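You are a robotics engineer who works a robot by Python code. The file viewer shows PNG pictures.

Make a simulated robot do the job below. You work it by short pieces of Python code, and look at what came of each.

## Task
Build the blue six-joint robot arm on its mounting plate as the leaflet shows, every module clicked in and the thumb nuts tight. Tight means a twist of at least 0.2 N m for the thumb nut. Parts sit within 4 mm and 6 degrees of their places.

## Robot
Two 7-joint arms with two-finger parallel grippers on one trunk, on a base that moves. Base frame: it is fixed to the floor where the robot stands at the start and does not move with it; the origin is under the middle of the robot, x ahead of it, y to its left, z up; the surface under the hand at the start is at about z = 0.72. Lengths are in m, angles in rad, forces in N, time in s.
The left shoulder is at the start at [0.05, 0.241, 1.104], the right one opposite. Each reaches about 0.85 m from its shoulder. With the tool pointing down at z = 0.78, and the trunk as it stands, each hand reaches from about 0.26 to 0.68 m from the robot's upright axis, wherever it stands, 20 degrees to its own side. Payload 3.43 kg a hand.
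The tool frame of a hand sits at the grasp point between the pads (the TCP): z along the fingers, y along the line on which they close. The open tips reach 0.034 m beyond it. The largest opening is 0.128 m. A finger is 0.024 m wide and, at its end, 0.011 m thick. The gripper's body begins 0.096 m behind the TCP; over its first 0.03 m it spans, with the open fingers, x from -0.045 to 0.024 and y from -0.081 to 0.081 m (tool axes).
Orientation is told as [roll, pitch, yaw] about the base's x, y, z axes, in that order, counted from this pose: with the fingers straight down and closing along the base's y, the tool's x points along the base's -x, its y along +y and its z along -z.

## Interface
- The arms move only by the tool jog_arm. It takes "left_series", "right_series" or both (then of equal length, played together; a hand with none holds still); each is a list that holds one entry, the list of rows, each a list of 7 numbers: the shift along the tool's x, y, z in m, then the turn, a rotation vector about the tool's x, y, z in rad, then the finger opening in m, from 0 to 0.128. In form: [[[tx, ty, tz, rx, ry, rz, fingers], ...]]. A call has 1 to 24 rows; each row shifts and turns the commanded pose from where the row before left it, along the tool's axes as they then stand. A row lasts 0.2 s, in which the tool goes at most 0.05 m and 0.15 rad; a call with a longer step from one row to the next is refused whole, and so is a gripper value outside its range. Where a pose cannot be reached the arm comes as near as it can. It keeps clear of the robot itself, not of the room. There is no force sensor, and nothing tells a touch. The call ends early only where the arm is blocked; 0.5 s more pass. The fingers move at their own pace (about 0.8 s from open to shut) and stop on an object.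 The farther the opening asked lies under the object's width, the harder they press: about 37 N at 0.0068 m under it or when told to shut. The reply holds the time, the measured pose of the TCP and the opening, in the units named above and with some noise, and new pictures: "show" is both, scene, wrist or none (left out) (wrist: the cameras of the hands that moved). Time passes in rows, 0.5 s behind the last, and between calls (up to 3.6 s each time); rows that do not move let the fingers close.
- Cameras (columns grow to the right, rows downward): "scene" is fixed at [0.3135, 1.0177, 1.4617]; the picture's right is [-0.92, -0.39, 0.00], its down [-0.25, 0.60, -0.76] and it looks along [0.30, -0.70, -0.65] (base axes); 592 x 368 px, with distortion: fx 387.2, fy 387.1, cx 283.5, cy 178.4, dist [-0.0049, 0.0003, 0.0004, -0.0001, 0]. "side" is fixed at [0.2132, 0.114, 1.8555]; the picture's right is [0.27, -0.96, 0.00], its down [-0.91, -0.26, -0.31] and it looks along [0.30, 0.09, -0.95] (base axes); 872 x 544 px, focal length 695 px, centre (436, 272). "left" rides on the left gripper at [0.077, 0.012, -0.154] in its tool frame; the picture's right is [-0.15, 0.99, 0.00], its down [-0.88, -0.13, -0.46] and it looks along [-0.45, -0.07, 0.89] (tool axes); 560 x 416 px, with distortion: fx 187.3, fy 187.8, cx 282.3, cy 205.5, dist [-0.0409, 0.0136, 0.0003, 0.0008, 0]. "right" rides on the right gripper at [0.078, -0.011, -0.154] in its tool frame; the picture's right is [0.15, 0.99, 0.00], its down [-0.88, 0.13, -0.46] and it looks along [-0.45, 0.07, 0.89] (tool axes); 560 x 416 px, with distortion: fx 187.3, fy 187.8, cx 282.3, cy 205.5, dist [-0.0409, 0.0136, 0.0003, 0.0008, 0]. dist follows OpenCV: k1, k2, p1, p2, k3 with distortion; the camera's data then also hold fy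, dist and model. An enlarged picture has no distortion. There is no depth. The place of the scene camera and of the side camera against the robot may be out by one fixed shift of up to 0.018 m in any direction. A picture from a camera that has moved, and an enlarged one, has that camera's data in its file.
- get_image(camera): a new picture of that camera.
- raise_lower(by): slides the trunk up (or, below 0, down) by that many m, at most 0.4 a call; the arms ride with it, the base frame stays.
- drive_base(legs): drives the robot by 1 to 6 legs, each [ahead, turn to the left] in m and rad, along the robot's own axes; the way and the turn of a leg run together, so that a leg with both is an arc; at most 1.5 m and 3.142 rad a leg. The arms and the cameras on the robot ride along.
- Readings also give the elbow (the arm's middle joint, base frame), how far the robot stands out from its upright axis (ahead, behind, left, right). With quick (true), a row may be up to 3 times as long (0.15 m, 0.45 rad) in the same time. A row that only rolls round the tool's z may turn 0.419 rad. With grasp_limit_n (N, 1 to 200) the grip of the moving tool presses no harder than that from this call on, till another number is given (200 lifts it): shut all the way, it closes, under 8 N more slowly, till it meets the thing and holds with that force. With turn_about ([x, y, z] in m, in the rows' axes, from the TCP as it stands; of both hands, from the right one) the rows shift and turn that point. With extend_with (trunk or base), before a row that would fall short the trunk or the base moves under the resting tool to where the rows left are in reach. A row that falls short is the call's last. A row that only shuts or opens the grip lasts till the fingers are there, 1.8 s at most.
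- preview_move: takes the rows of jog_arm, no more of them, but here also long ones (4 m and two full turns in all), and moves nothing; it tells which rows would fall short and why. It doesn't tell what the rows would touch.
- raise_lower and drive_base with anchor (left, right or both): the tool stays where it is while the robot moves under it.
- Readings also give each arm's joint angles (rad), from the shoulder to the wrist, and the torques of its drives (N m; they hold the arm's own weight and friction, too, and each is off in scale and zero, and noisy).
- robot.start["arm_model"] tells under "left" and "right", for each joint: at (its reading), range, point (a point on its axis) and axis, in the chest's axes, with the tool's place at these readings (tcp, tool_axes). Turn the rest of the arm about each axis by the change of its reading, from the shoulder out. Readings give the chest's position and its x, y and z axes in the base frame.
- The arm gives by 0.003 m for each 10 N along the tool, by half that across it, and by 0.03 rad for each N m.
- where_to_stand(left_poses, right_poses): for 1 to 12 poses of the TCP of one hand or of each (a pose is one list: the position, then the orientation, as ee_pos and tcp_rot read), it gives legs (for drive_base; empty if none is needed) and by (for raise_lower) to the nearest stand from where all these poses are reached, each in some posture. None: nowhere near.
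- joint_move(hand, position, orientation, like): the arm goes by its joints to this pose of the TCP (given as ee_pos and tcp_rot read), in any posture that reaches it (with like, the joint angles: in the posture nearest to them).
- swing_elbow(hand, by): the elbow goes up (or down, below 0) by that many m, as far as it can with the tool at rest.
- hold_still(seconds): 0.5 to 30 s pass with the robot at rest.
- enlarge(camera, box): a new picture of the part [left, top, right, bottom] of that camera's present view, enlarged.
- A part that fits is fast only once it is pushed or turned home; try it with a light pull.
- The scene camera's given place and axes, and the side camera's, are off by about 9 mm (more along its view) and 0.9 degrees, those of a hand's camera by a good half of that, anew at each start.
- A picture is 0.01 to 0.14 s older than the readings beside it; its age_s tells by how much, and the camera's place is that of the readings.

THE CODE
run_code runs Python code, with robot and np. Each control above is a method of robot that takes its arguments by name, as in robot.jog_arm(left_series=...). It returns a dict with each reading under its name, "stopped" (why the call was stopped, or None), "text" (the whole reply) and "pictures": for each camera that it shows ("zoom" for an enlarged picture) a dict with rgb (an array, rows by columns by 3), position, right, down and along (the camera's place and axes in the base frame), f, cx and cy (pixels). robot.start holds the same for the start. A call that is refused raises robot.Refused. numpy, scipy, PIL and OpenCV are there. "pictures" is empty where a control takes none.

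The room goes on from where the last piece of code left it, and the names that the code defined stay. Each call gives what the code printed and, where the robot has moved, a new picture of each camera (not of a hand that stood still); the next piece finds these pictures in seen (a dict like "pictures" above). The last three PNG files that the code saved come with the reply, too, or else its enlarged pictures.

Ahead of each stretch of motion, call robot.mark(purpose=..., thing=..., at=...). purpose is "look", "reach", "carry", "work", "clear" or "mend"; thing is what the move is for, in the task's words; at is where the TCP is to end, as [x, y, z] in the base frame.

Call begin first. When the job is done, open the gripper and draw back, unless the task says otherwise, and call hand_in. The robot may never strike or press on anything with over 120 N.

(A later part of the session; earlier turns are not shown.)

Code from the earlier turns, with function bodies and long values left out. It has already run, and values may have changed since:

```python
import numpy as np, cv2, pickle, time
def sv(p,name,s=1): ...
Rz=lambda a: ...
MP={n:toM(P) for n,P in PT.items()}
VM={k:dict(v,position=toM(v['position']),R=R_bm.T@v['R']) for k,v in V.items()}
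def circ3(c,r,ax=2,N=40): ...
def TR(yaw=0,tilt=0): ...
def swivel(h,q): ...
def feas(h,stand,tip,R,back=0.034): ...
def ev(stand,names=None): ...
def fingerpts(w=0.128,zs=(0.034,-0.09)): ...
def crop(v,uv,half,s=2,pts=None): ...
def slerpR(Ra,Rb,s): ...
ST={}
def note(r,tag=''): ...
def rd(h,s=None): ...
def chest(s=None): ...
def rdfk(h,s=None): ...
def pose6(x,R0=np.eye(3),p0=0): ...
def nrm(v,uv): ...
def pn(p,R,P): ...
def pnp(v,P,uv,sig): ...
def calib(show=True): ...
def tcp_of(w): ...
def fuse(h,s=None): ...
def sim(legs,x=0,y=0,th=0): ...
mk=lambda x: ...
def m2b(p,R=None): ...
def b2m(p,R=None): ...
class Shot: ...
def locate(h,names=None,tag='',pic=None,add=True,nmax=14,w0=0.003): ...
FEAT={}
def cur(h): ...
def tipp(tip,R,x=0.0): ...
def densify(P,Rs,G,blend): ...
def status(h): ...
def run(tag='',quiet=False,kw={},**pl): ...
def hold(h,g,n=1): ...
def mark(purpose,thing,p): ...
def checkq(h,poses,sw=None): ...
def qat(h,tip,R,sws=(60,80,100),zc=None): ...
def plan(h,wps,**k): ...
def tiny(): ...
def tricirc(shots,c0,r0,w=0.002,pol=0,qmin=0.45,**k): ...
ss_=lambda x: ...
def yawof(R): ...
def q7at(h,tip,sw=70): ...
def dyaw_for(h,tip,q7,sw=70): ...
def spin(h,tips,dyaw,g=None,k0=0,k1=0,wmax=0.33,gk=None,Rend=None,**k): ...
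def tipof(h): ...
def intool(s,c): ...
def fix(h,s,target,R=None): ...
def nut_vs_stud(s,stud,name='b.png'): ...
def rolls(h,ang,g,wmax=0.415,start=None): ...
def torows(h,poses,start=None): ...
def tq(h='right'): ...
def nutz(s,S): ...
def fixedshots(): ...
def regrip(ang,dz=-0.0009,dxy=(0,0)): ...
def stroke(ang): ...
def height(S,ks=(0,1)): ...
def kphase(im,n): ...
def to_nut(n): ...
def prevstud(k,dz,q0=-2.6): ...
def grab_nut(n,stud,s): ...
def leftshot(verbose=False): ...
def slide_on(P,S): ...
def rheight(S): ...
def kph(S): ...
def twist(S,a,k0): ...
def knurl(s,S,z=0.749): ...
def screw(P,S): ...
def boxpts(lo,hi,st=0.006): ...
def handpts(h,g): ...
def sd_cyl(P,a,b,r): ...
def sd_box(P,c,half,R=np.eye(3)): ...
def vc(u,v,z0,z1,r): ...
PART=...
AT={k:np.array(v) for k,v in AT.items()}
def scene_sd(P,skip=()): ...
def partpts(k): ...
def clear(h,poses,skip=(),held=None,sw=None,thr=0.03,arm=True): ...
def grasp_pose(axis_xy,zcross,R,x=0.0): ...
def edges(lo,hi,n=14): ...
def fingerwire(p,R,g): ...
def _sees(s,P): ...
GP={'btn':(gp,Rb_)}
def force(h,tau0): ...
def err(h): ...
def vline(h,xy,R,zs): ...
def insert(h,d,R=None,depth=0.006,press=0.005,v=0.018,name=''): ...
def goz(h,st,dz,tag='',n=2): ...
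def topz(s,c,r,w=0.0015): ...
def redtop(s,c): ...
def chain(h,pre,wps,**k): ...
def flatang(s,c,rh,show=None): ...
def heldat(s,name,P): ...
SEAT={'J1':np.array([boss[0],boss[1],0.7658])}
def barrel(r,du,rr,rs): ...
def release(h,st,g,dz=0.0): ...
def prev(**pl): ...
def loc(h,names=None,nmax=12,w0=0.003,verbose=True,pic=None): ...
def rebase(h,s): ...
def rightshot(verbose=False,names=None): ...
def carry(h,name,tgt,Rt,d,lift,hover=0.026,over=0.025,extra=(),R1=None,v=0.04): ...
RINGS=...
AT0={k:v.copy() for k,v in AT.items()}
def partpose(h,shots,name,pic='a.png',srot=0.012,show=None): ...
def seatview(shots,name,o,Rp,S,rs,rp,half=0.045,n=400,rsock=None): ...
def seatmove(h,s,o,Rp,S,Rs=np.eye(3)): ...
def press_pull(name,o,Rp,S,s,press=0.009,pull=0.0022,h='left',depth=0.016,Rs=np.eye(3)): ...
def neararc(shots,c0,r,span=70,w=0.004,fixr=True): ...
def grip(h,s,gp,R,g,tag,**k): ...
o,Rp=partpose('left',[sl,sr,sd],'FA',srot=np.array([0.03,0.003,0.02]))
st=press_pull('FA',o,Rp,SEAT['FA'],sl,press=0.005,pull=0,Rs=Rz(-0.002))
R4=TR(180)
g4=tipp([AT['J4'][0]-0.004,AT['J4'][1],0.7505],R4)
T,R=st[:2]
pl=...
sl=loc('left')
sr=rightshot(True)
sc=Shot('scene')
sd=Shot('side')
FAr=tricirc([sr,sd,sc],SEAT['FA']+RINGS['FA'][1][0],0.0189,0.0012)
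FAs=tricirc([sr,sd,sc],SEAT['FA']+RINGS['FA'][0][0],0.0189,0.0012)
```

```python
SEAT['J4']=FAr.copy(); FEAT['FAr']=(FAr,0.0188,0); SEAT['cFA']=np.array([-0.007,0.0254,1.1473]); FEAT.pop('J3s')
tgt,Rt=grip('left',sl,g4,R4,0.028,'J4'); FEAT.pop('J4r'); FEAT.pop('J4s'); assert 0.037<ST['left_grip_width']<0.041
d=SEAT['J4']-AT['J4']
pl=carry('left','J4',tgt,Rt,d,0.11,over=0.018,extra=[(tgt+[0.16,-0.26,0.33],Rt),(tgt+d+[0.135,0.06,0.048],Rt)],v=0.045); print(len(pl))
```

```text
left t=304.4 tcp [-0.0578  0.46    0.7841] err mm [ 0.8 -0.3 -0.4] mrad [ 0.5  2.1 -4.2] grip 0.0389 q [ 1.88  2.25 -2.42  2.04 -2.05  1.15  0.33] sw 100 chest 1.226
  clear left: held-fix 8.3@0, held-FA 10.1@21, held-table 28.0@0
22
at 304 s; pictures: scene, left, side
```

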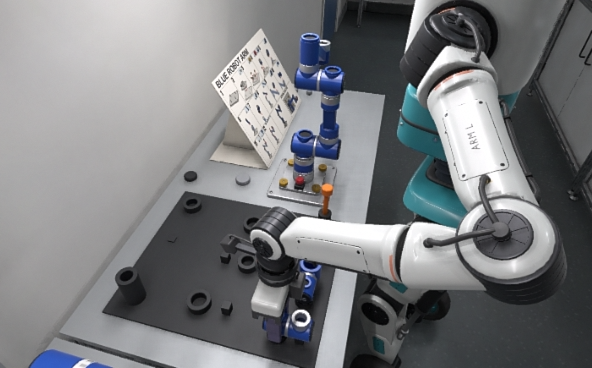

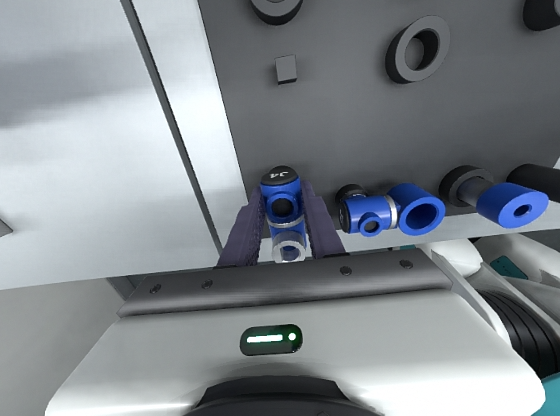

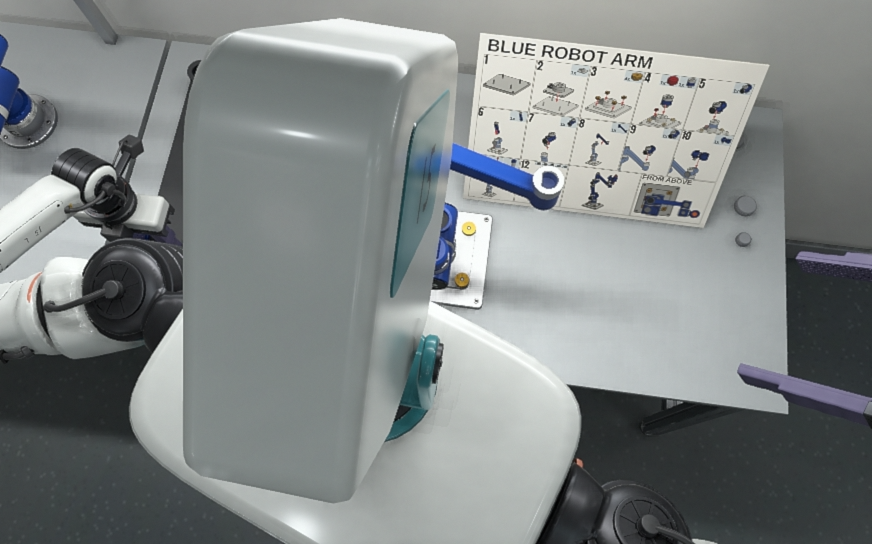

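```python
mark('carry','module J4',tgt+d); run('carry J4',left=pl)
sl=loc('left'); sr=rightshot(True); sc=Shot('scene'); sd=Shot('side'); o,Rp=partpose('left',[sl,sr,sd],'J4')
sv(seatview([sl,sr,sd],'J4',o,Rp,SEAT['J4'],0.018,0.0105,0.045,430,0.0125),'a.png')
```

```text
left t=309.3 tcp [-0.0095 -0.1398  1.1439] err mm [ 1.9 -0.6 -0.1] mrad [-0.6  0.2 -3.8] grip 0.0389 q [ 2.02  0.12 -1.6   1.5  -1.13  1.62  1.74] sw 107 chest 1.226
  left J2s:0.2 nutD:0.5 nutA:0.1 s_fr:0.2 nutB:0.4 s_nr:0.1 s_fl:0.4 | tcp [-0.0097 -0.1394  1.1441] vis-read [-0.2  0.5  0.1] [0.1 0.1 0.3]
  right FAr:0.4 J2s:0.1 s_nr:0.8 nutA:0.3 nutD:0.4 s_fr:0.3 nutC:0.8 J5h:0.4 J5s:0.3 | tcp [-0.1807 -0.3907  1.1807] vis-read [ 0.9 -0.3 -0.1] [ 0.7 -0.8 -0.8]
  J4 shoulder at [-0.0062 -0.1394  1.0987] turned mrad [-0.3 -4.4  0.6] slip [ 0.2 -0.3  0.5  0.7 -2.6 -0. ] ['le 0.20/0.64', 'le 0.20/0.76', 'ri -0.20/0.62', 'ri -0.74/0.33X', 'si -0.03/0.89', 'si -0.09/0.72'] res 0.7
at 309 s; pictures: scene, left, side, z.png, a.png
```

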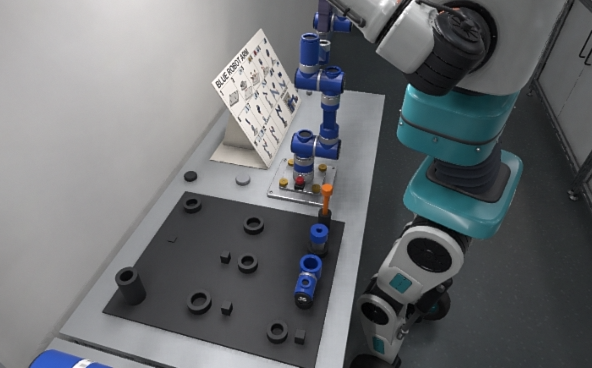

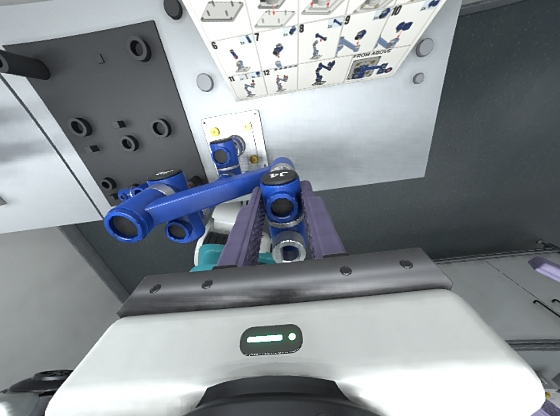

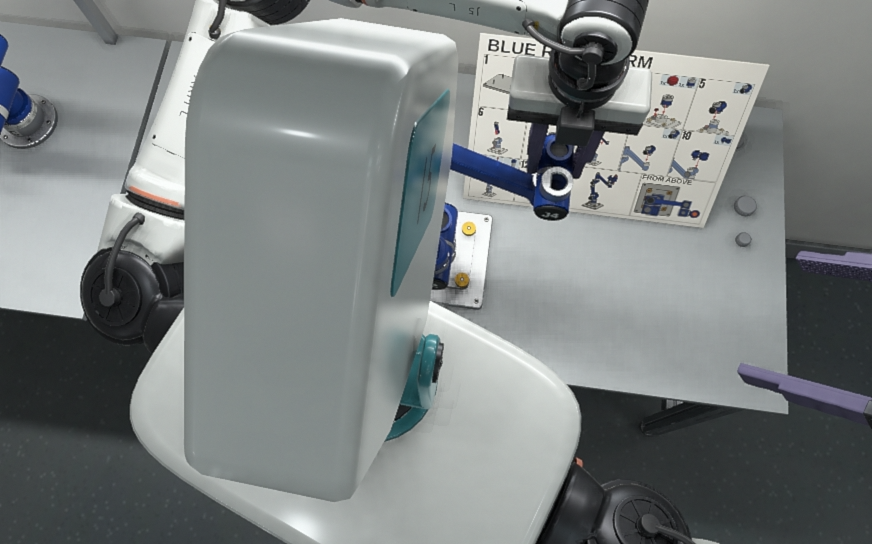

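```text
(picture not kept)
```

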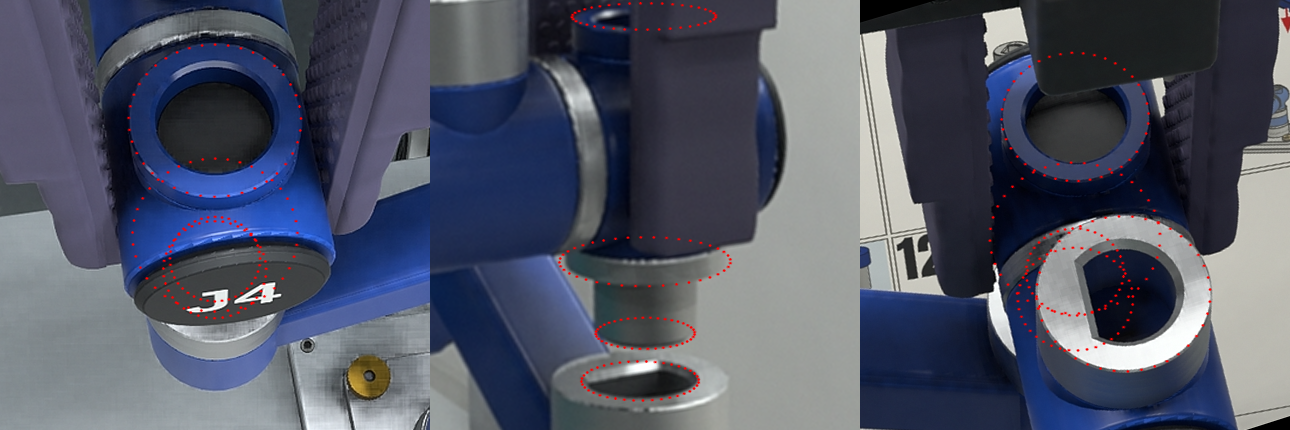

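```python
st=press_pull('J4',o,Rp,SEAT['J4'],sl,press=0.0065,pull=0); FEAT.pop('FAr')
sr=rightshot(); im1=seatview([sr],'none',SEAT['J4'],np.eye(3),SEAT['J4'],0.018,0.0001,0.03,400)
sv(im1,'a.png')
```

```text
left t=311.1 tcp [-0.0103 -0.14    1.1177] err mm [ 1.9 -0.8  6.6] mrad [-1.  -2.9 -2.8] grip 0.0389 q [ 1.99  0.13 -1.65  1.55 -1.15  1.56  1.75] sw 108 chest 1.228
   err change mm [ 0.1 -0.3  6.8] force [ -0.4   1.1 -10.5]
   seated: hand 0.3 mm from the seat
at 311 s; pictures: scene, left, side, z.png, a.png
```

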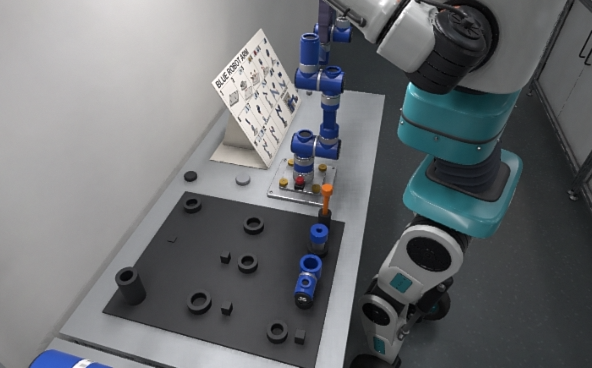

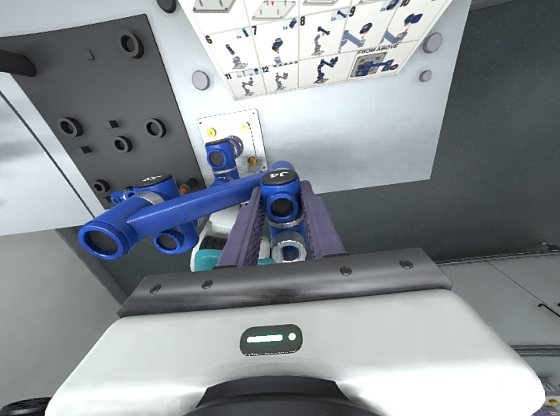

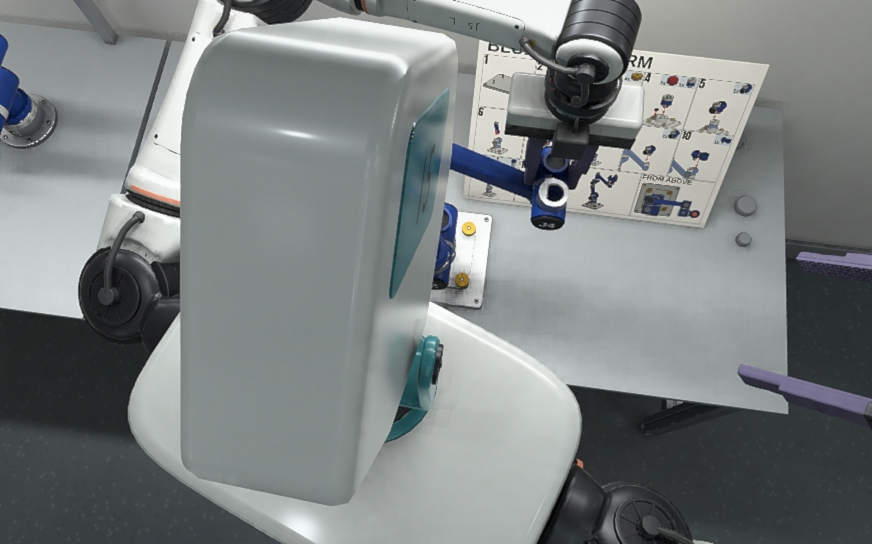

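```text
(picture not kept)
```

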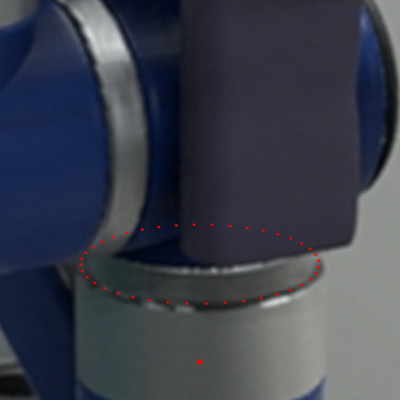

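```python
goz('left',st,0.0035,'pull',3); sr=rightshot(); sv(seatview([sr],'none',SEAT['J4'],np.eye(3),SEAT['J4'],0.018,0.0001,0.03,300),'a.png')
for nm,a,b,ys in [('J5',[-.0896,.3753,.75],[-.053,-.139,1.175],[(90,-10,90),(90,-22,90)]),('tool',[-.0896,.2352,.772],[-.053,-.192,1.245],[(90,-30,100),(110,-40,110)]),('pen',[-.0896,.16,.836],[-.053,-.192,1.335],[(90,-45,100),(110,-55,110)])]:
    for y,t,y2 in ys:
        print(nm,y,t,y2); qat('left',a,TR(y,t),(95,)); qat('left',b,TR(y2,t),(95,))
```

```text
pull dz 3.5: tcp at 1.3 mm from seat, err change mm [-0.3  0.6 -2.2] force [-0.  -0.7  3.5] grip 0.0389
J5 90 -10 90
   sw 95 [(array([-1.2 ,  0.76,  0.64,  2.18, -2.03,  1.16, -1.24]), array([-0.35,  0.52,  1.13]))]
   sw 95 [(array([ 1.98,  0.2 , -1.32,  1.66, -1.18,  1.68,  0.35]), array([0.03, 0.18, 1.35]))]
J5 90 -22 90
   sw 95 [(array([-1.18,  0.72,  0.7 ,  2.01, -1.71,  1.15, -1.56]), array([-0.36,  0.51,  1.12]))]
   sw 95 [(array([ 1.98,  0.38, -1.33,  1.88, -1.22,  1.45,  0.38]), array([0.04, 0.24, 1.35]))]
tool 90 -30 100
   sw 95 [(array([-1.13,  0.86,  0.45,  2.26, -1.81,  0.95, -1.18]), array([-0.32,  0.52,  1.12]))]
   sw 95 [(array([ 2.05,  0.25, -1.24,  1.73, -1.3 ,  1.47,  0.57]), array([0.03, 0.2 , 1.37]))]
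tool 110 -40 110
   sw 95 [(array([-1.18,  0.53,  0.49,  2.22, -1.7 ,  0.84, -1.3 ]), array([-0.41,  0.48,  1.11]))]
   sw 95 [(array([ 2.01,  0.31, -1.19,  1.95, -1.52,  1.42,  0.91]), array([0.03, 0.22, 1.36]))]
pen 90 -45 100
   sw 95 [(array([-1.16,  0.92,  0.47,  2.34, -1.53,  0.83, -1.25]), array([-0.31,  0.53,  1.13]))]
   sw 95 [(array([ 2.16,  0.38, -1.18,  1.76, -1.29,  1.32,  0.57]), array([0.01, 0.25, 1.39]))]
pen 110 -55 110
   sw 95 [(array([-1.21,  0.49,  0.44,  2.33, -1.47,  0.75, -1.44]), array([-0.42,  0.47,  1.11]))]
   sw 95 [(array([ 2.09,  0.39, -1.1 ,  1.99, -1.59,  1.33,  0.94]), array([0.02, 0.25, 1.38]))]
at 312 s; pictures: scene, side, z.png, a.png
```

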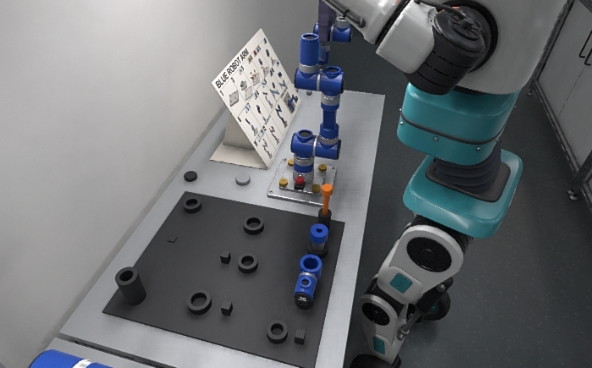

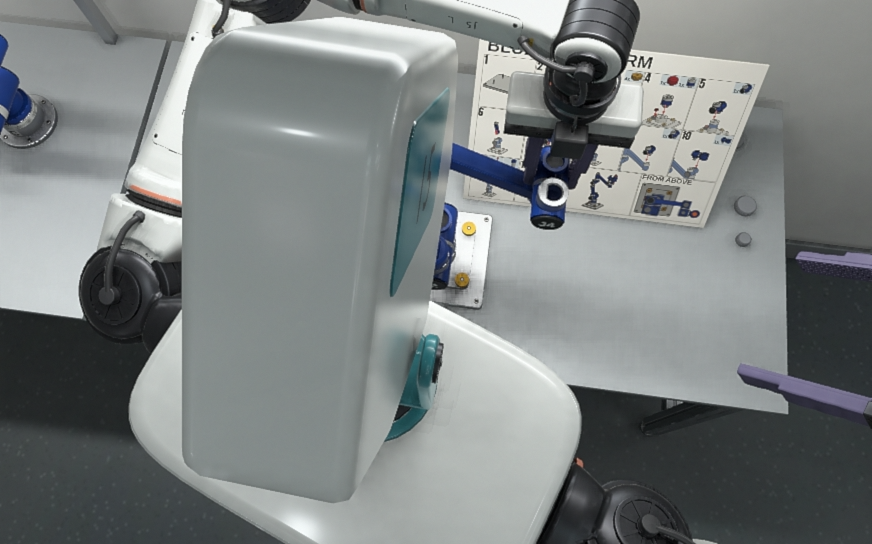

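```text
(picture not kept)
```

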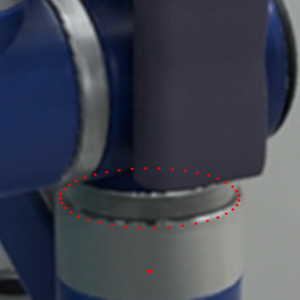

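```python
AT['J4']=SEAT['J4'].copy()
R5=TR(90,-20); g5=grasp_pose([AT['J5'][0],AT['J5'][1]-0.001],0.7515,R5,0); T,R=st[:2]
pl=chain('left',release('left',st,0.06),[(T+[0.01,0,0.04],R),(T+[0.115,0.05,0.045],TR(165,-3)),(T+[0.11,0.3,-0.06],TR(125,-10)),(g5+[0.01,0.03,0.14],TR(92,-20)),(g5+[0,0.01,0.056],R5)],blend=[0.02,0.06,0.1,0.05]); print(len(pl)); clear('left',pl[1:]+[(*m2b(g5,R5),0.06)])
prev(left=pl+[(*m2b(g5,R5),0.06)])
mark('clear','module J4',T+[0.02,0,0.04]); run('release J4',left=pl[:2],quiet=True)
mark('reach','module J5',g5); run('to J5',left=pl[2:])
sl=loc('left'); rebase('left',sl); sr=rightshot(True); sc=Shot('scene'); sd=Shot('side')
J4r=tricirc([sr,sd,sc],SEAT['J4']+RINGS['J4'][0][0],0.0167,0.0015); J4s=tricirc([sr,sd,sc],SEAT['J4']+RINGS['J4'][1][0],0.0147,0.0015); print(flatang(sd,J4r,0.0115))
sv(np.hstack([s_.look((J4r+J4s)/2,0.05,400,[circ3(J4r,.0168),circ3(J4s,.0148)]) for s_ in (sr,sd,sc)]),'a.png')
```

```text
22
  clear left: finger-FA 2.1@0, finger-J4 8.2@2, finger-J5 11.0@21, finger-fix 12.1@21
left t=317.2 tcp [-0.0897  0.3968  0.8381] err mm [-0.1  0.9 -1.4] mrad [-4.8  5.6 -2.5] grip 0.0601 q [ 1.57  2.29 -2.18  2.14 -1.52  1.   -1.49] sw 110 chest 1.227
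  left J5s:0.4 J5h:0.3 tool:0.0 | tcp [-0.0889  0.3965  0.8384] vis-read [ 0.8 -0.3  0.3] [-0.2 -0.1 -0. ]
  right J2s:0.1 s_nr:0.3 nutA:0.3 nutD:0.2 s_fr:0.3 nutC:0.7 s_fl:0.3 J5h:0.5 J5s:0.2 | tcp [-0.1818 -0.3913  1.1813] vis-read [ 0.  -1.4  0. ] [ 1.  -0.1 -0.4]
  tri [-0.0536 -0.1392  1.1355] ['17.42/0.68', '16.67/0.96', '17.28/0.97'] [0.15 0.1  0.08]
  tri [-0.0076 -0.1393  1.1245] ['15.28/0.70', '14.62/0.97', '15.05/0.96'] [0.1  0.08 0.08]
(np.float64(-0.0), np.float64(8.1))
at 317 s; pictures: scene, left, side, z.png, a.png
```

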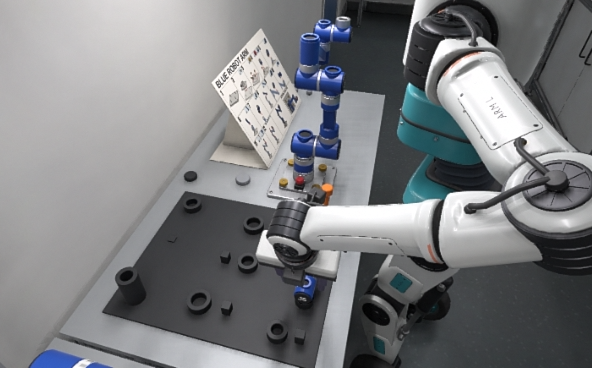

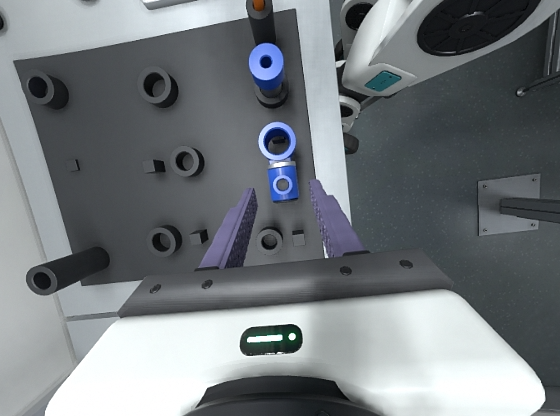

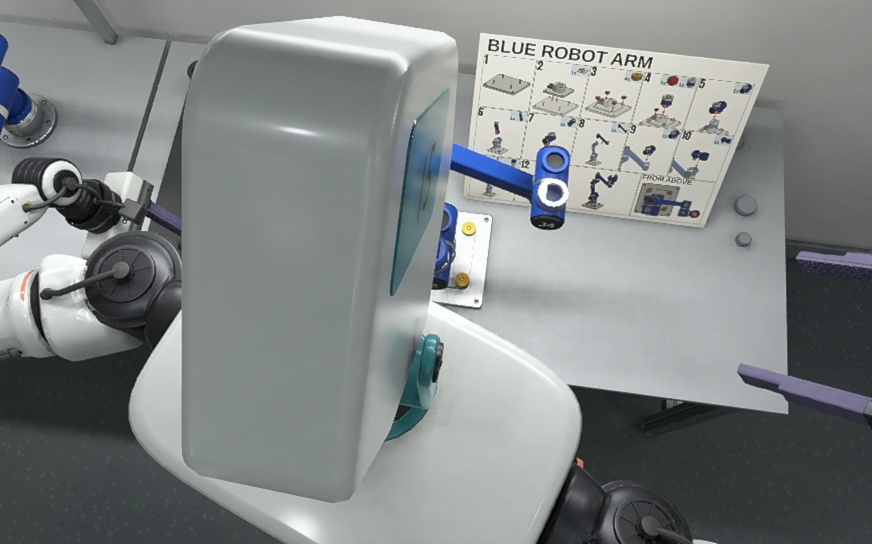

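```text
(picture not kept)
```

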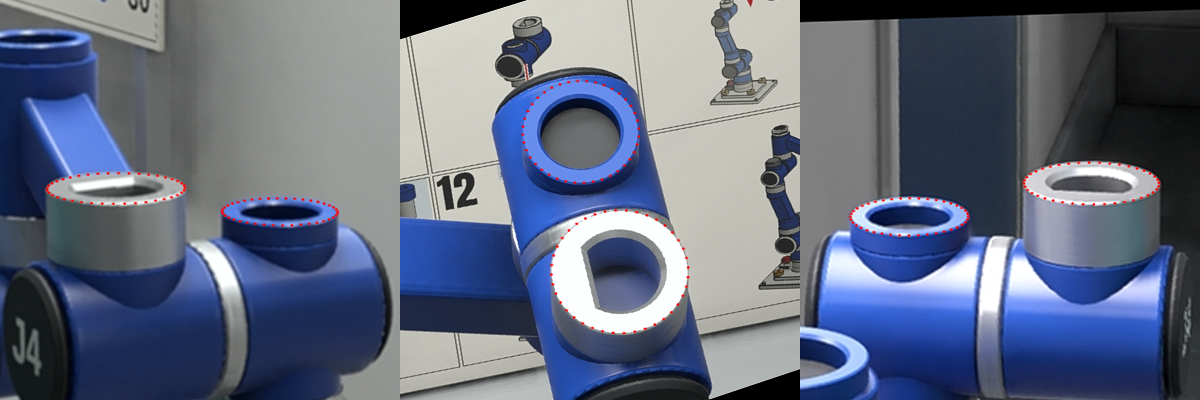

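```python
SEAT['J5']=J4r.copy(); SEAT['cJ4']=J4s.copy(); FEAT['J4r']=(J4r,0.0169,0); FEAT['J4s']=(J4s,0.0149,0)
tgt,Rt=grip('left',sl,g5,R5,0.026,'J5'); FEAT.pop('J5s'); FEAT.pop('J5h'); assert 0.035<ST['left_grip_width']<0.039
d=SEAT['J5']-AT['J5']
pl=carry('left','J5',tgt,Rt,d,0.13,over=0.026,extra=[(tgt+[0.10,-0.12,0.38],Rt),(tgt+d+[0.02,0.19,0.066],Rt)],v=0.045); print(len(pl))
```

```text
left t=319.0 tcp [-0.089   0.3867  0.7843] err mm [0.6 0.8 0.8] mrad [ 7.5 -2.2  5.9] grip 0.0369 q [ 1.66  2.19 -2.43  2.05 -1.63  0.83 -1.44] sw 116 chest 1.230
  clear left: held-fix 7.2@0, held-J4 9.4@20, held-table 26.9@0, held-FA 29.5@12
21
at 319 s; pictures: scene, left, side
```

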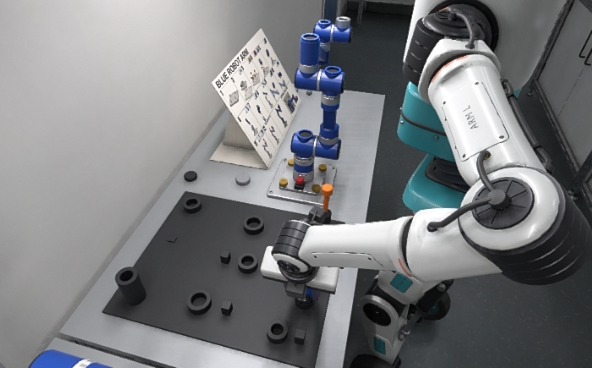

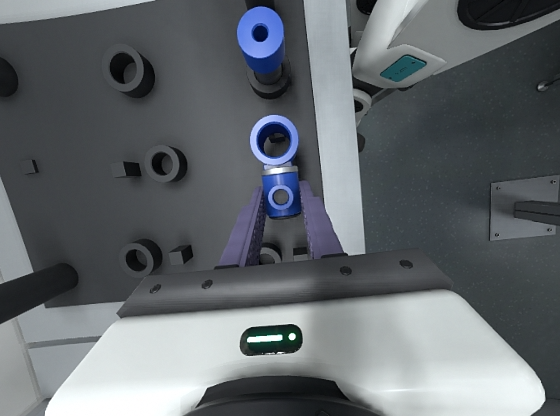

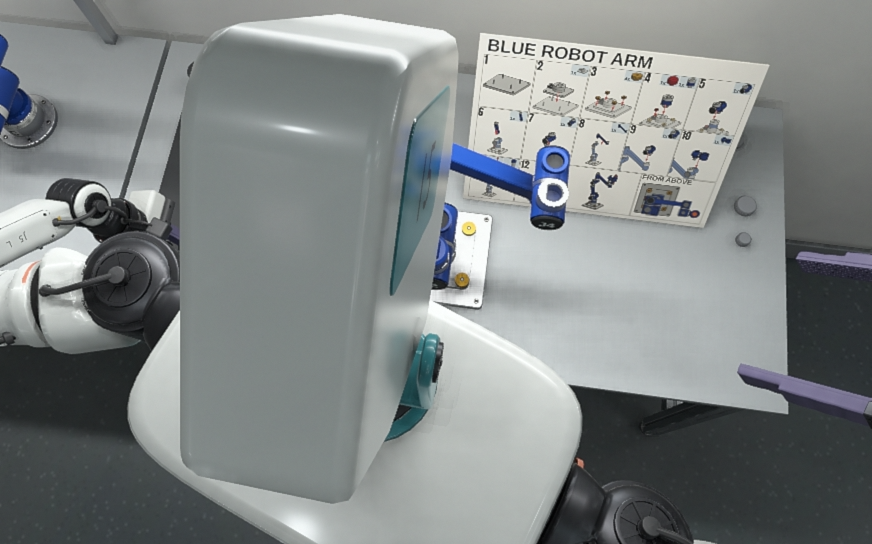

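```python
mark('carry','module J5',tgt+d); run('carry J5',left=pl)
sl=loc('left'); sr=rightshot(True); sd=Shot('side'); o,Rp=partpose('left',[sl,sd],'J5')
sv(seatview([sl,sr,sd],'J5',o,Rp,SEAT['J5'],0.016,0.009,0.045,430,0.0112),'a.png')
```

```text
left t=323.6 tcp [-0.0541 -0.1304  1.2052] err mm [-0.5 -1.8 -1. ] mrad [ 7.2 -1.7  6.2] grip 0.0369 q [ 1.86  0.29 -1.19  1.83 -1.31  1.62  0.43] sw 86 chest 1.228
  left J2s:0.1 | tcp [-0.0541 -0.1309  1.2051] vis-read [-0.  -0.5 -0.1] [-0.4  0.1 -0. ]
  right J2s:0.0 s_nr:0.6 nutA:0.1 nutD:0.2 s_fr:0.1 nutC:0.4 s_fl:0.2 | tcp [-0.1815 -0.3904  1.1811] vis-read [ 0.4 -0.9  0.1] [ 0.  -0.8 -1. ]
  J5 shoulder at [-0.0541 -0.1418  1.1602] turned mrad [-2.2  2.7 -3.8] slip [ 1.1  0.2  0.7 -1.5  2.1 -4.1] ['le -0.14/1.00', 'le -0.04/0.97', 'si -0.05/0.68', 'si -0.07/0.86'] res 0.4
at 324 s; pictures: scene, left, side, z.png, a.png
```

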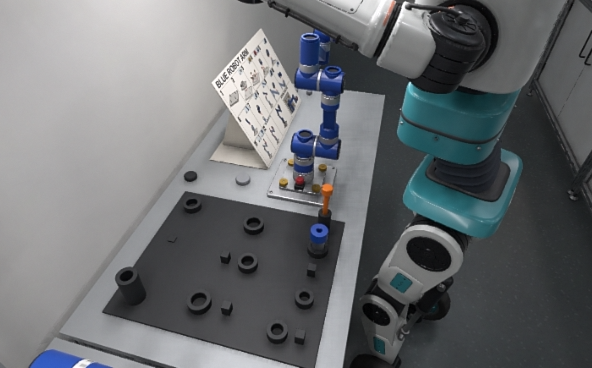

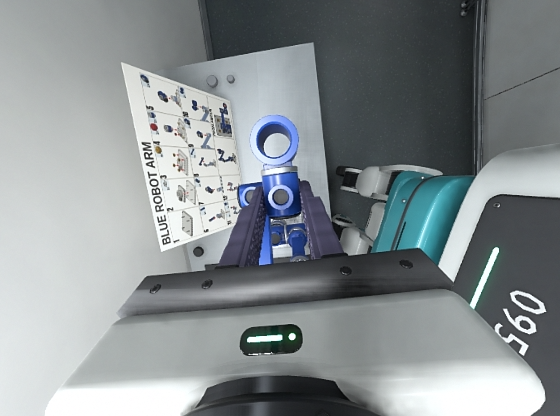

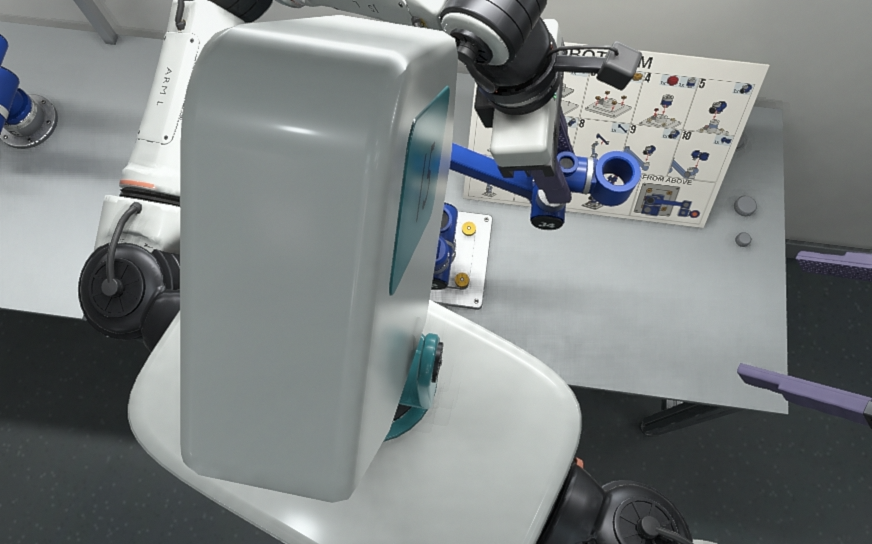

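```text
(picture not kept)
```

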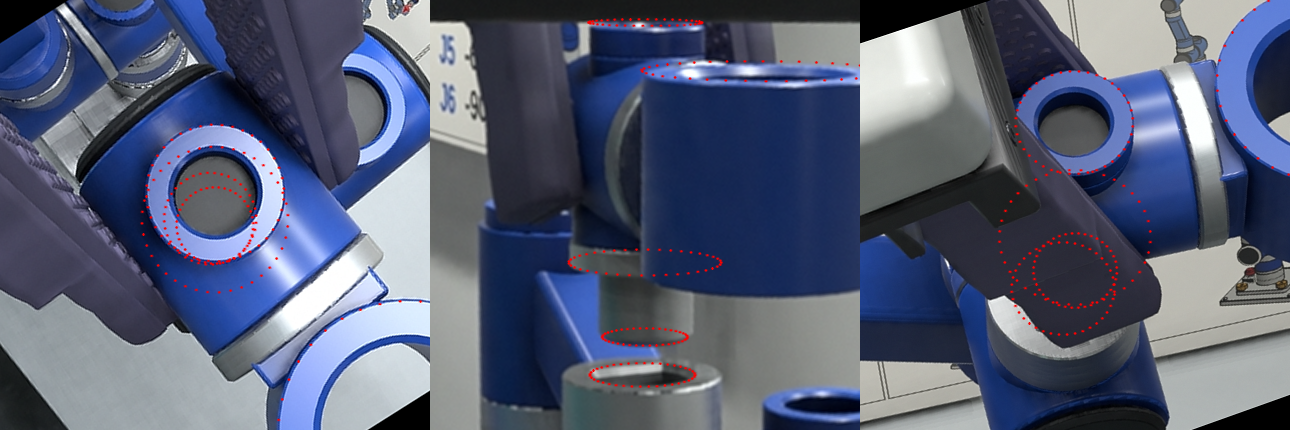

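```python
o[0]+=0.0002
st=press_pull('J5',o,Rp,SEAT['J5'],sl,press=0.0065,pull=0); FEAT.pop('J4r')
sr=rightshot(); im1=seatview([sr],'none',SEAT['J5'],np.eye(3),SEAT['J5'],0.016,0.0001,0.03,400)
sv(im1,'a.png')
```

```text
left t=325.5 tcp [-0.0535 -0.1293  1.1807] err mm [-0.2 -3.1  5.7] mrad [-1.4 -3.9 -0.4] grip 0.0369 q [ 1.81  0.32 -1.22  1.9  -1.36  1.58  0.44] sw 86 chest 1.228
   err change mm [ 0.3 -1.3  6.7] force [-0.3  5.1 -8.6]
   seated: hand 0.2 mm from the seat
at 326 s; pictures: scene, left, side, z.png, a.png
```

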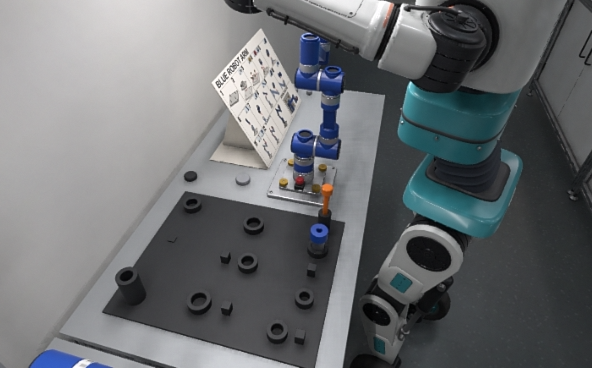

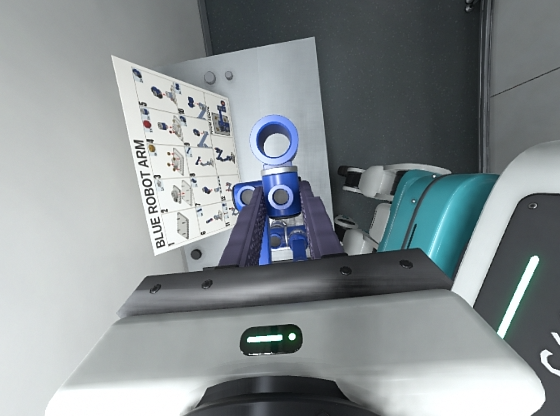

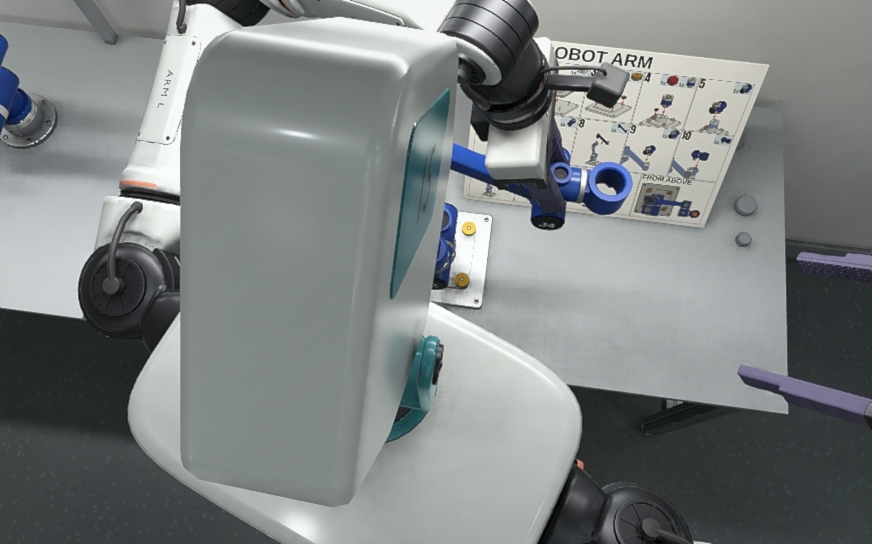

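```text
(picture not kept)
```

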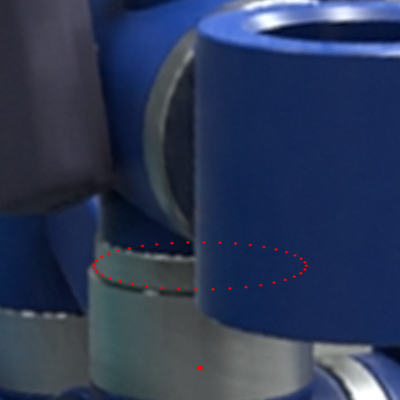

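```python
goz('left',st,0.0037,'pull',3); sr=rightshot(); sc=Shot('scene')
im1=seatview([sr],'none',SEAT['J5'],np.eye(3),SEAT['J5'],0.016,0.0001,0.03,400)
pt=tricirc([VM['side0'],VM['scene0'],VM['right0']],MP['pen'],0.0108,0.0012)
ims=[im1,sc.prof([*AT['tool'][:2],0.765],0.045,400,circ=[(MP['tool'],.02),((*AT['tool'][:2],.768),.02),((*AT['tool'][:2],.7387),.015)]),sc.prof([*pt[:2],0.83],0.04,400,circ=[(pt,.0108),((*pt[:2],.833),.013)])]
sv(np.hstack(ims),'a.png')
```

```text
pull dz 3.7: tcp at 0.9 mm from seat, err change mm [ 1.2 -0.2 -2.8] force [ 0.2 -1.4  7.2] grip 0.0369
  tri [-0.0893  0.1609  0.8571] ['10.55/0.98', '12.58/0.85', '11.28/0.68'] [0.5  0.42 0.54]
at 326 s; pictures: scene, side, z.png, a.png
```

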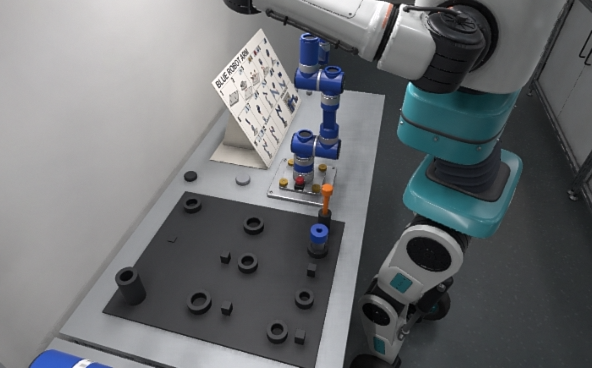

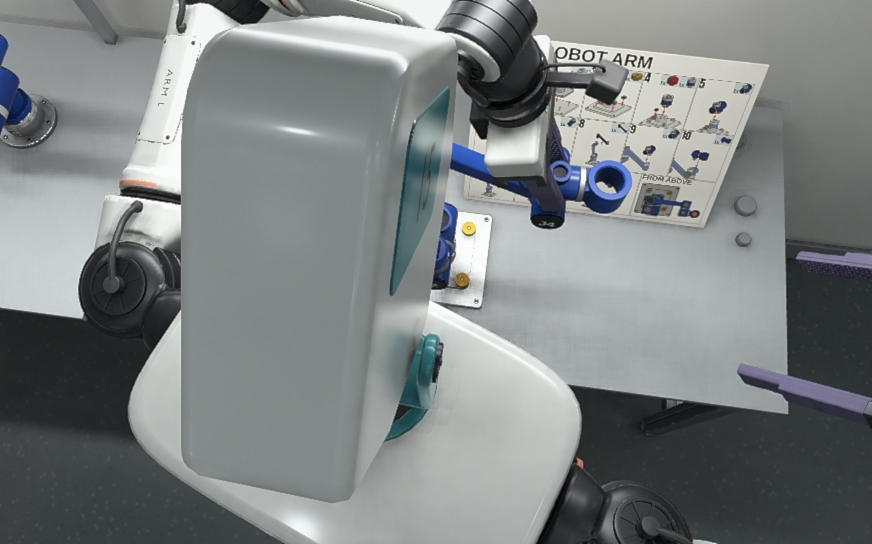

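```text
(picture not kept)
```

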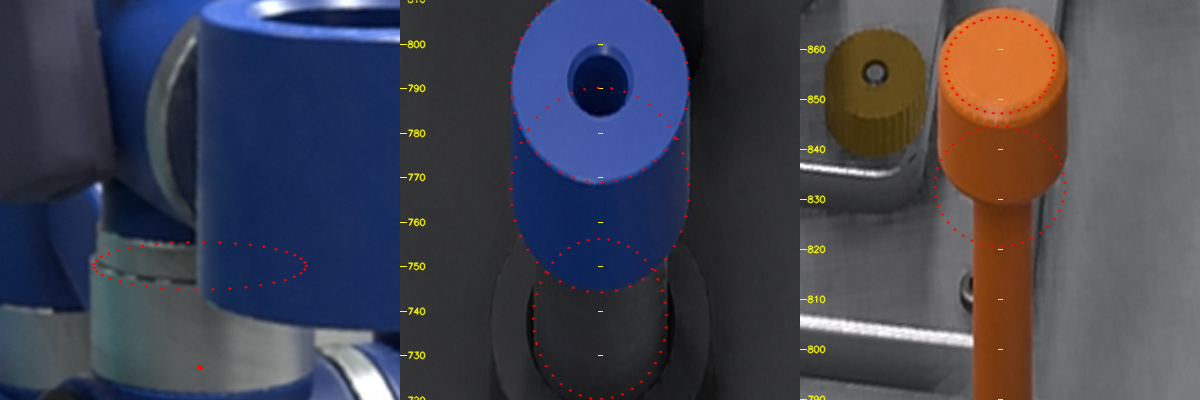

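```python
AT['J5']=SEAT['J5'].copy(); AT['pen']=np.array([-0.0897,0.1605,0.841]); AT0['pen']=AT['pen'].copy(); PART['pen']=[vc(0,0,0,.017,.013),vc(0,0,-.123,0,.0057)]
RT=TR(90,-25); gt=grasp_pose(AT['tool'],0.7755,RT,0); T,R=st[:2]
pl=chain('left',release('left',st,0.058),[(T+[0,0.025,0.06],R),(T+[0.03,0.22,0.05],TR(90,-22)),(T+[0.09,0.37,-0.13],RT),(gt+[0.015,0.03,0.11],RT),(gt+[0,0.01,0.04],RT,0.062)],blend=[0.03,0.08,0.1,0.04]); print(len(pl)); clear('left',pl[1:]+[(*m2b(gt,RT),0.062)])
prev(left=pl+[(*m2b(gt,RT),0.062)])
mark('clear','module J5',T+[0,0.025,0.06]); run('release J5',left=pl[:2],quiet=True)
mark('reach','tool sleeve',gt); run('to tool',left=pl[2:])
sl=loc('left'); rebase('left',sl); sr=rightshot(True); sc=Shot('scene'); sd=Shot('side')
J5h=tricirc([sd,sc],SEAT['J5']+RINGS['J5'][1][0],0.0227,0.0015); J5s=tricirc([sd,sc],SEAT['J5']+RINGS['J5'][0][0],0.0117,0.0015)
sv(np.hstack([s_.look((J5h+J5s)/2,0.055,400,[circ3(J5h,.0228),circ3(J5s,.0118)]) for s_ in (sr,sd,sc)]),'a.png')
```

```text
20
  clear left: finger-J5 9.7@0, finger-tool 11.0@19, finger-J4 17.5@0
left t=331.4 tcp [-0.0896  0.2588  0.8476] err mm [ 0.  -0.8  1.3] mrad [ 3.7 -1.3  4.8] grip 0.0617 q [ 1.01  1.91 -1.92  2.42 -1.79  0.53 -0.82] sw 126 chest 1.226
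  left tool:0.3 nutC:0.9 nutB:0.8 s_fl:0.2 s_fr:1.3 | tcp [-0.0888  0.2592  0.8469] vis-read [ 0.7  0.4 -0.7] [ 1.   0.3 -1.6]
  right J2s:0.5 s_nr:0.4 nutA:0.2 nutD:0.2 s_fr:0.5 nutC:1.0 s_nl:0.2 s_fl:0.3 | tcp [-0.1822 -0.3909  1.1816] vis-read [ 0.5 -0.6 -0.8] [-0.3  0.3 -1.3]
few ['22.70/0.84', '22.70/0.00']
few ['11.65/0.93', '11.70/0.00']
at 331 s; pictures: scene, left, side, z.png, a.png
```

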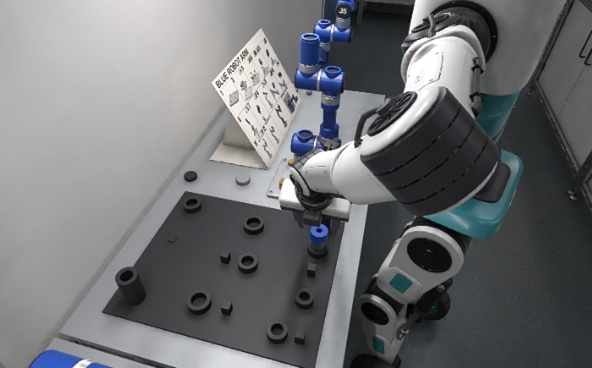

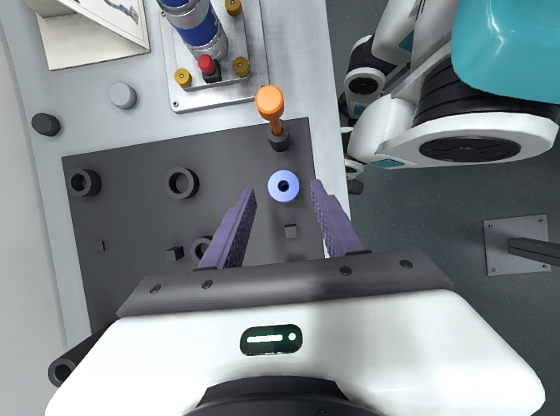

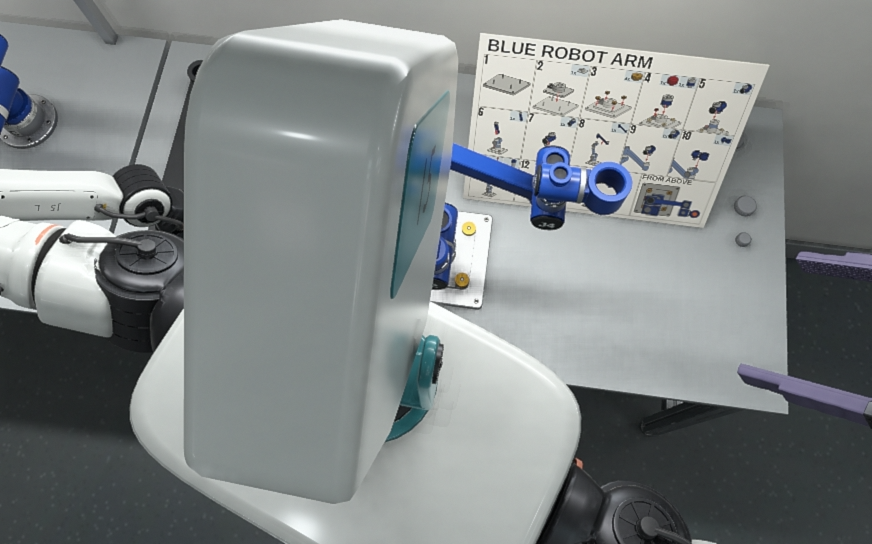

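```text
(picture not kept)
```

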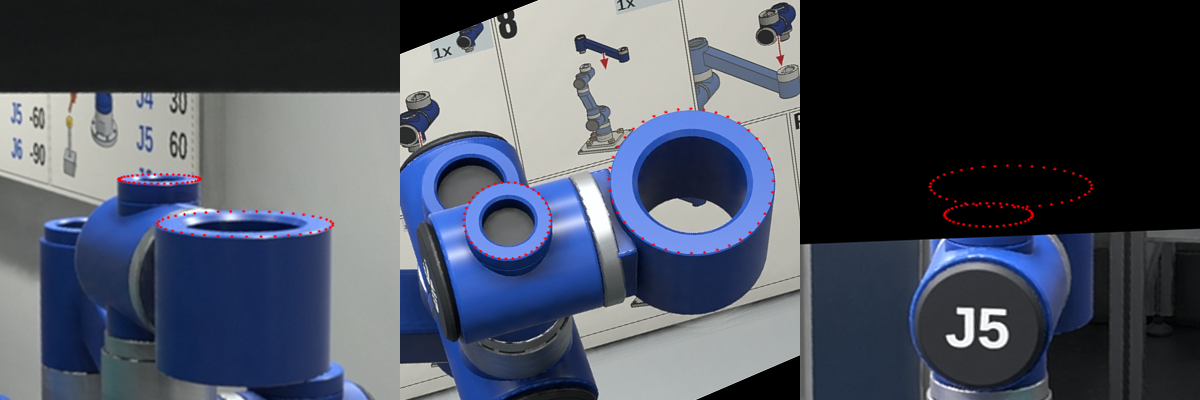

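```python
J5h=sd.circ(SEAT['J5']+RINGS['J5'][1][0],0.0227,0.0015)[0]; J5s=sd.circ(SEAT['J5']+RINGS['J5'][0][0],0.0117,0.0015)[0]; print(J5h,J5s)
SEAT['tool']=J5h.copy(); SEAT['cJ5']=J5s.copy(); FEAT['J5h']=(J5h,0.0227,0); FEAT['J5s']=(J5s,0.0117,0)
pt=sl.circ([*AT['pen'][:2],0.856],0.0129,0.0015); print('pen',pt)
tgt,Rt=grip('left',sl,gt,RT,0.028,'tool'); FEAT.pop('tool'); assert 0.037<ST['left_grip_width']<0.041
d=SEAT['tool']-AT['tool']; Rt2=Rz(np.radians(8))@Rt; GPo=GP['tool'][0]-AT['tool']; hv=SEAT['tool']+Rz(np.radians(8))@GPo+(tgt-GP['tool'][0])
pl=plan('left',[(tgt+[0,0,0.028],Rt),(tgt+[0.005,0,0.055],Rt),(tgt+[0.11,0.03,0.16],Rt),(tgt+[0.13,-0.02,0.44],Rt),(hv+[0.02,0.2,0.095],Rt2),(hv+[0,0,0.085],Rt2),(hv+[0,0,0.06],Rt2)],blend=[0.001,0.02,0.08,0.08,0.06,0.02]); print(len(pl)); clear('left',pl,held=('tool',GP['tool'])); prev(left=pl)
```

```text
[-0.054  -0.1925  1.1797] [-0.0538 -0.1394  1.1857]
pen (array([-0.0896,  0.16  ,  0.856 ]), np.float64(0.01299616432137913), np.float64(0.9666666666666667), 4.749554860539952e-05)
left t=333.2 tcp [-0.09    0.25    0.8063] err mm [-0.4  0.5 -0. ] mrad [ 2.6 -1.9 -3.7] grip 0.0390 q [ 0.99  1.76 -2.02  2.34 -2.    0.44 -0.64] sw 131 chest 1.226
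23
  clear left: held-fix 3.3@0, held-J5 10.7@22, held-table 23.0@0
at 333 s; pictures: scene, left, side
```

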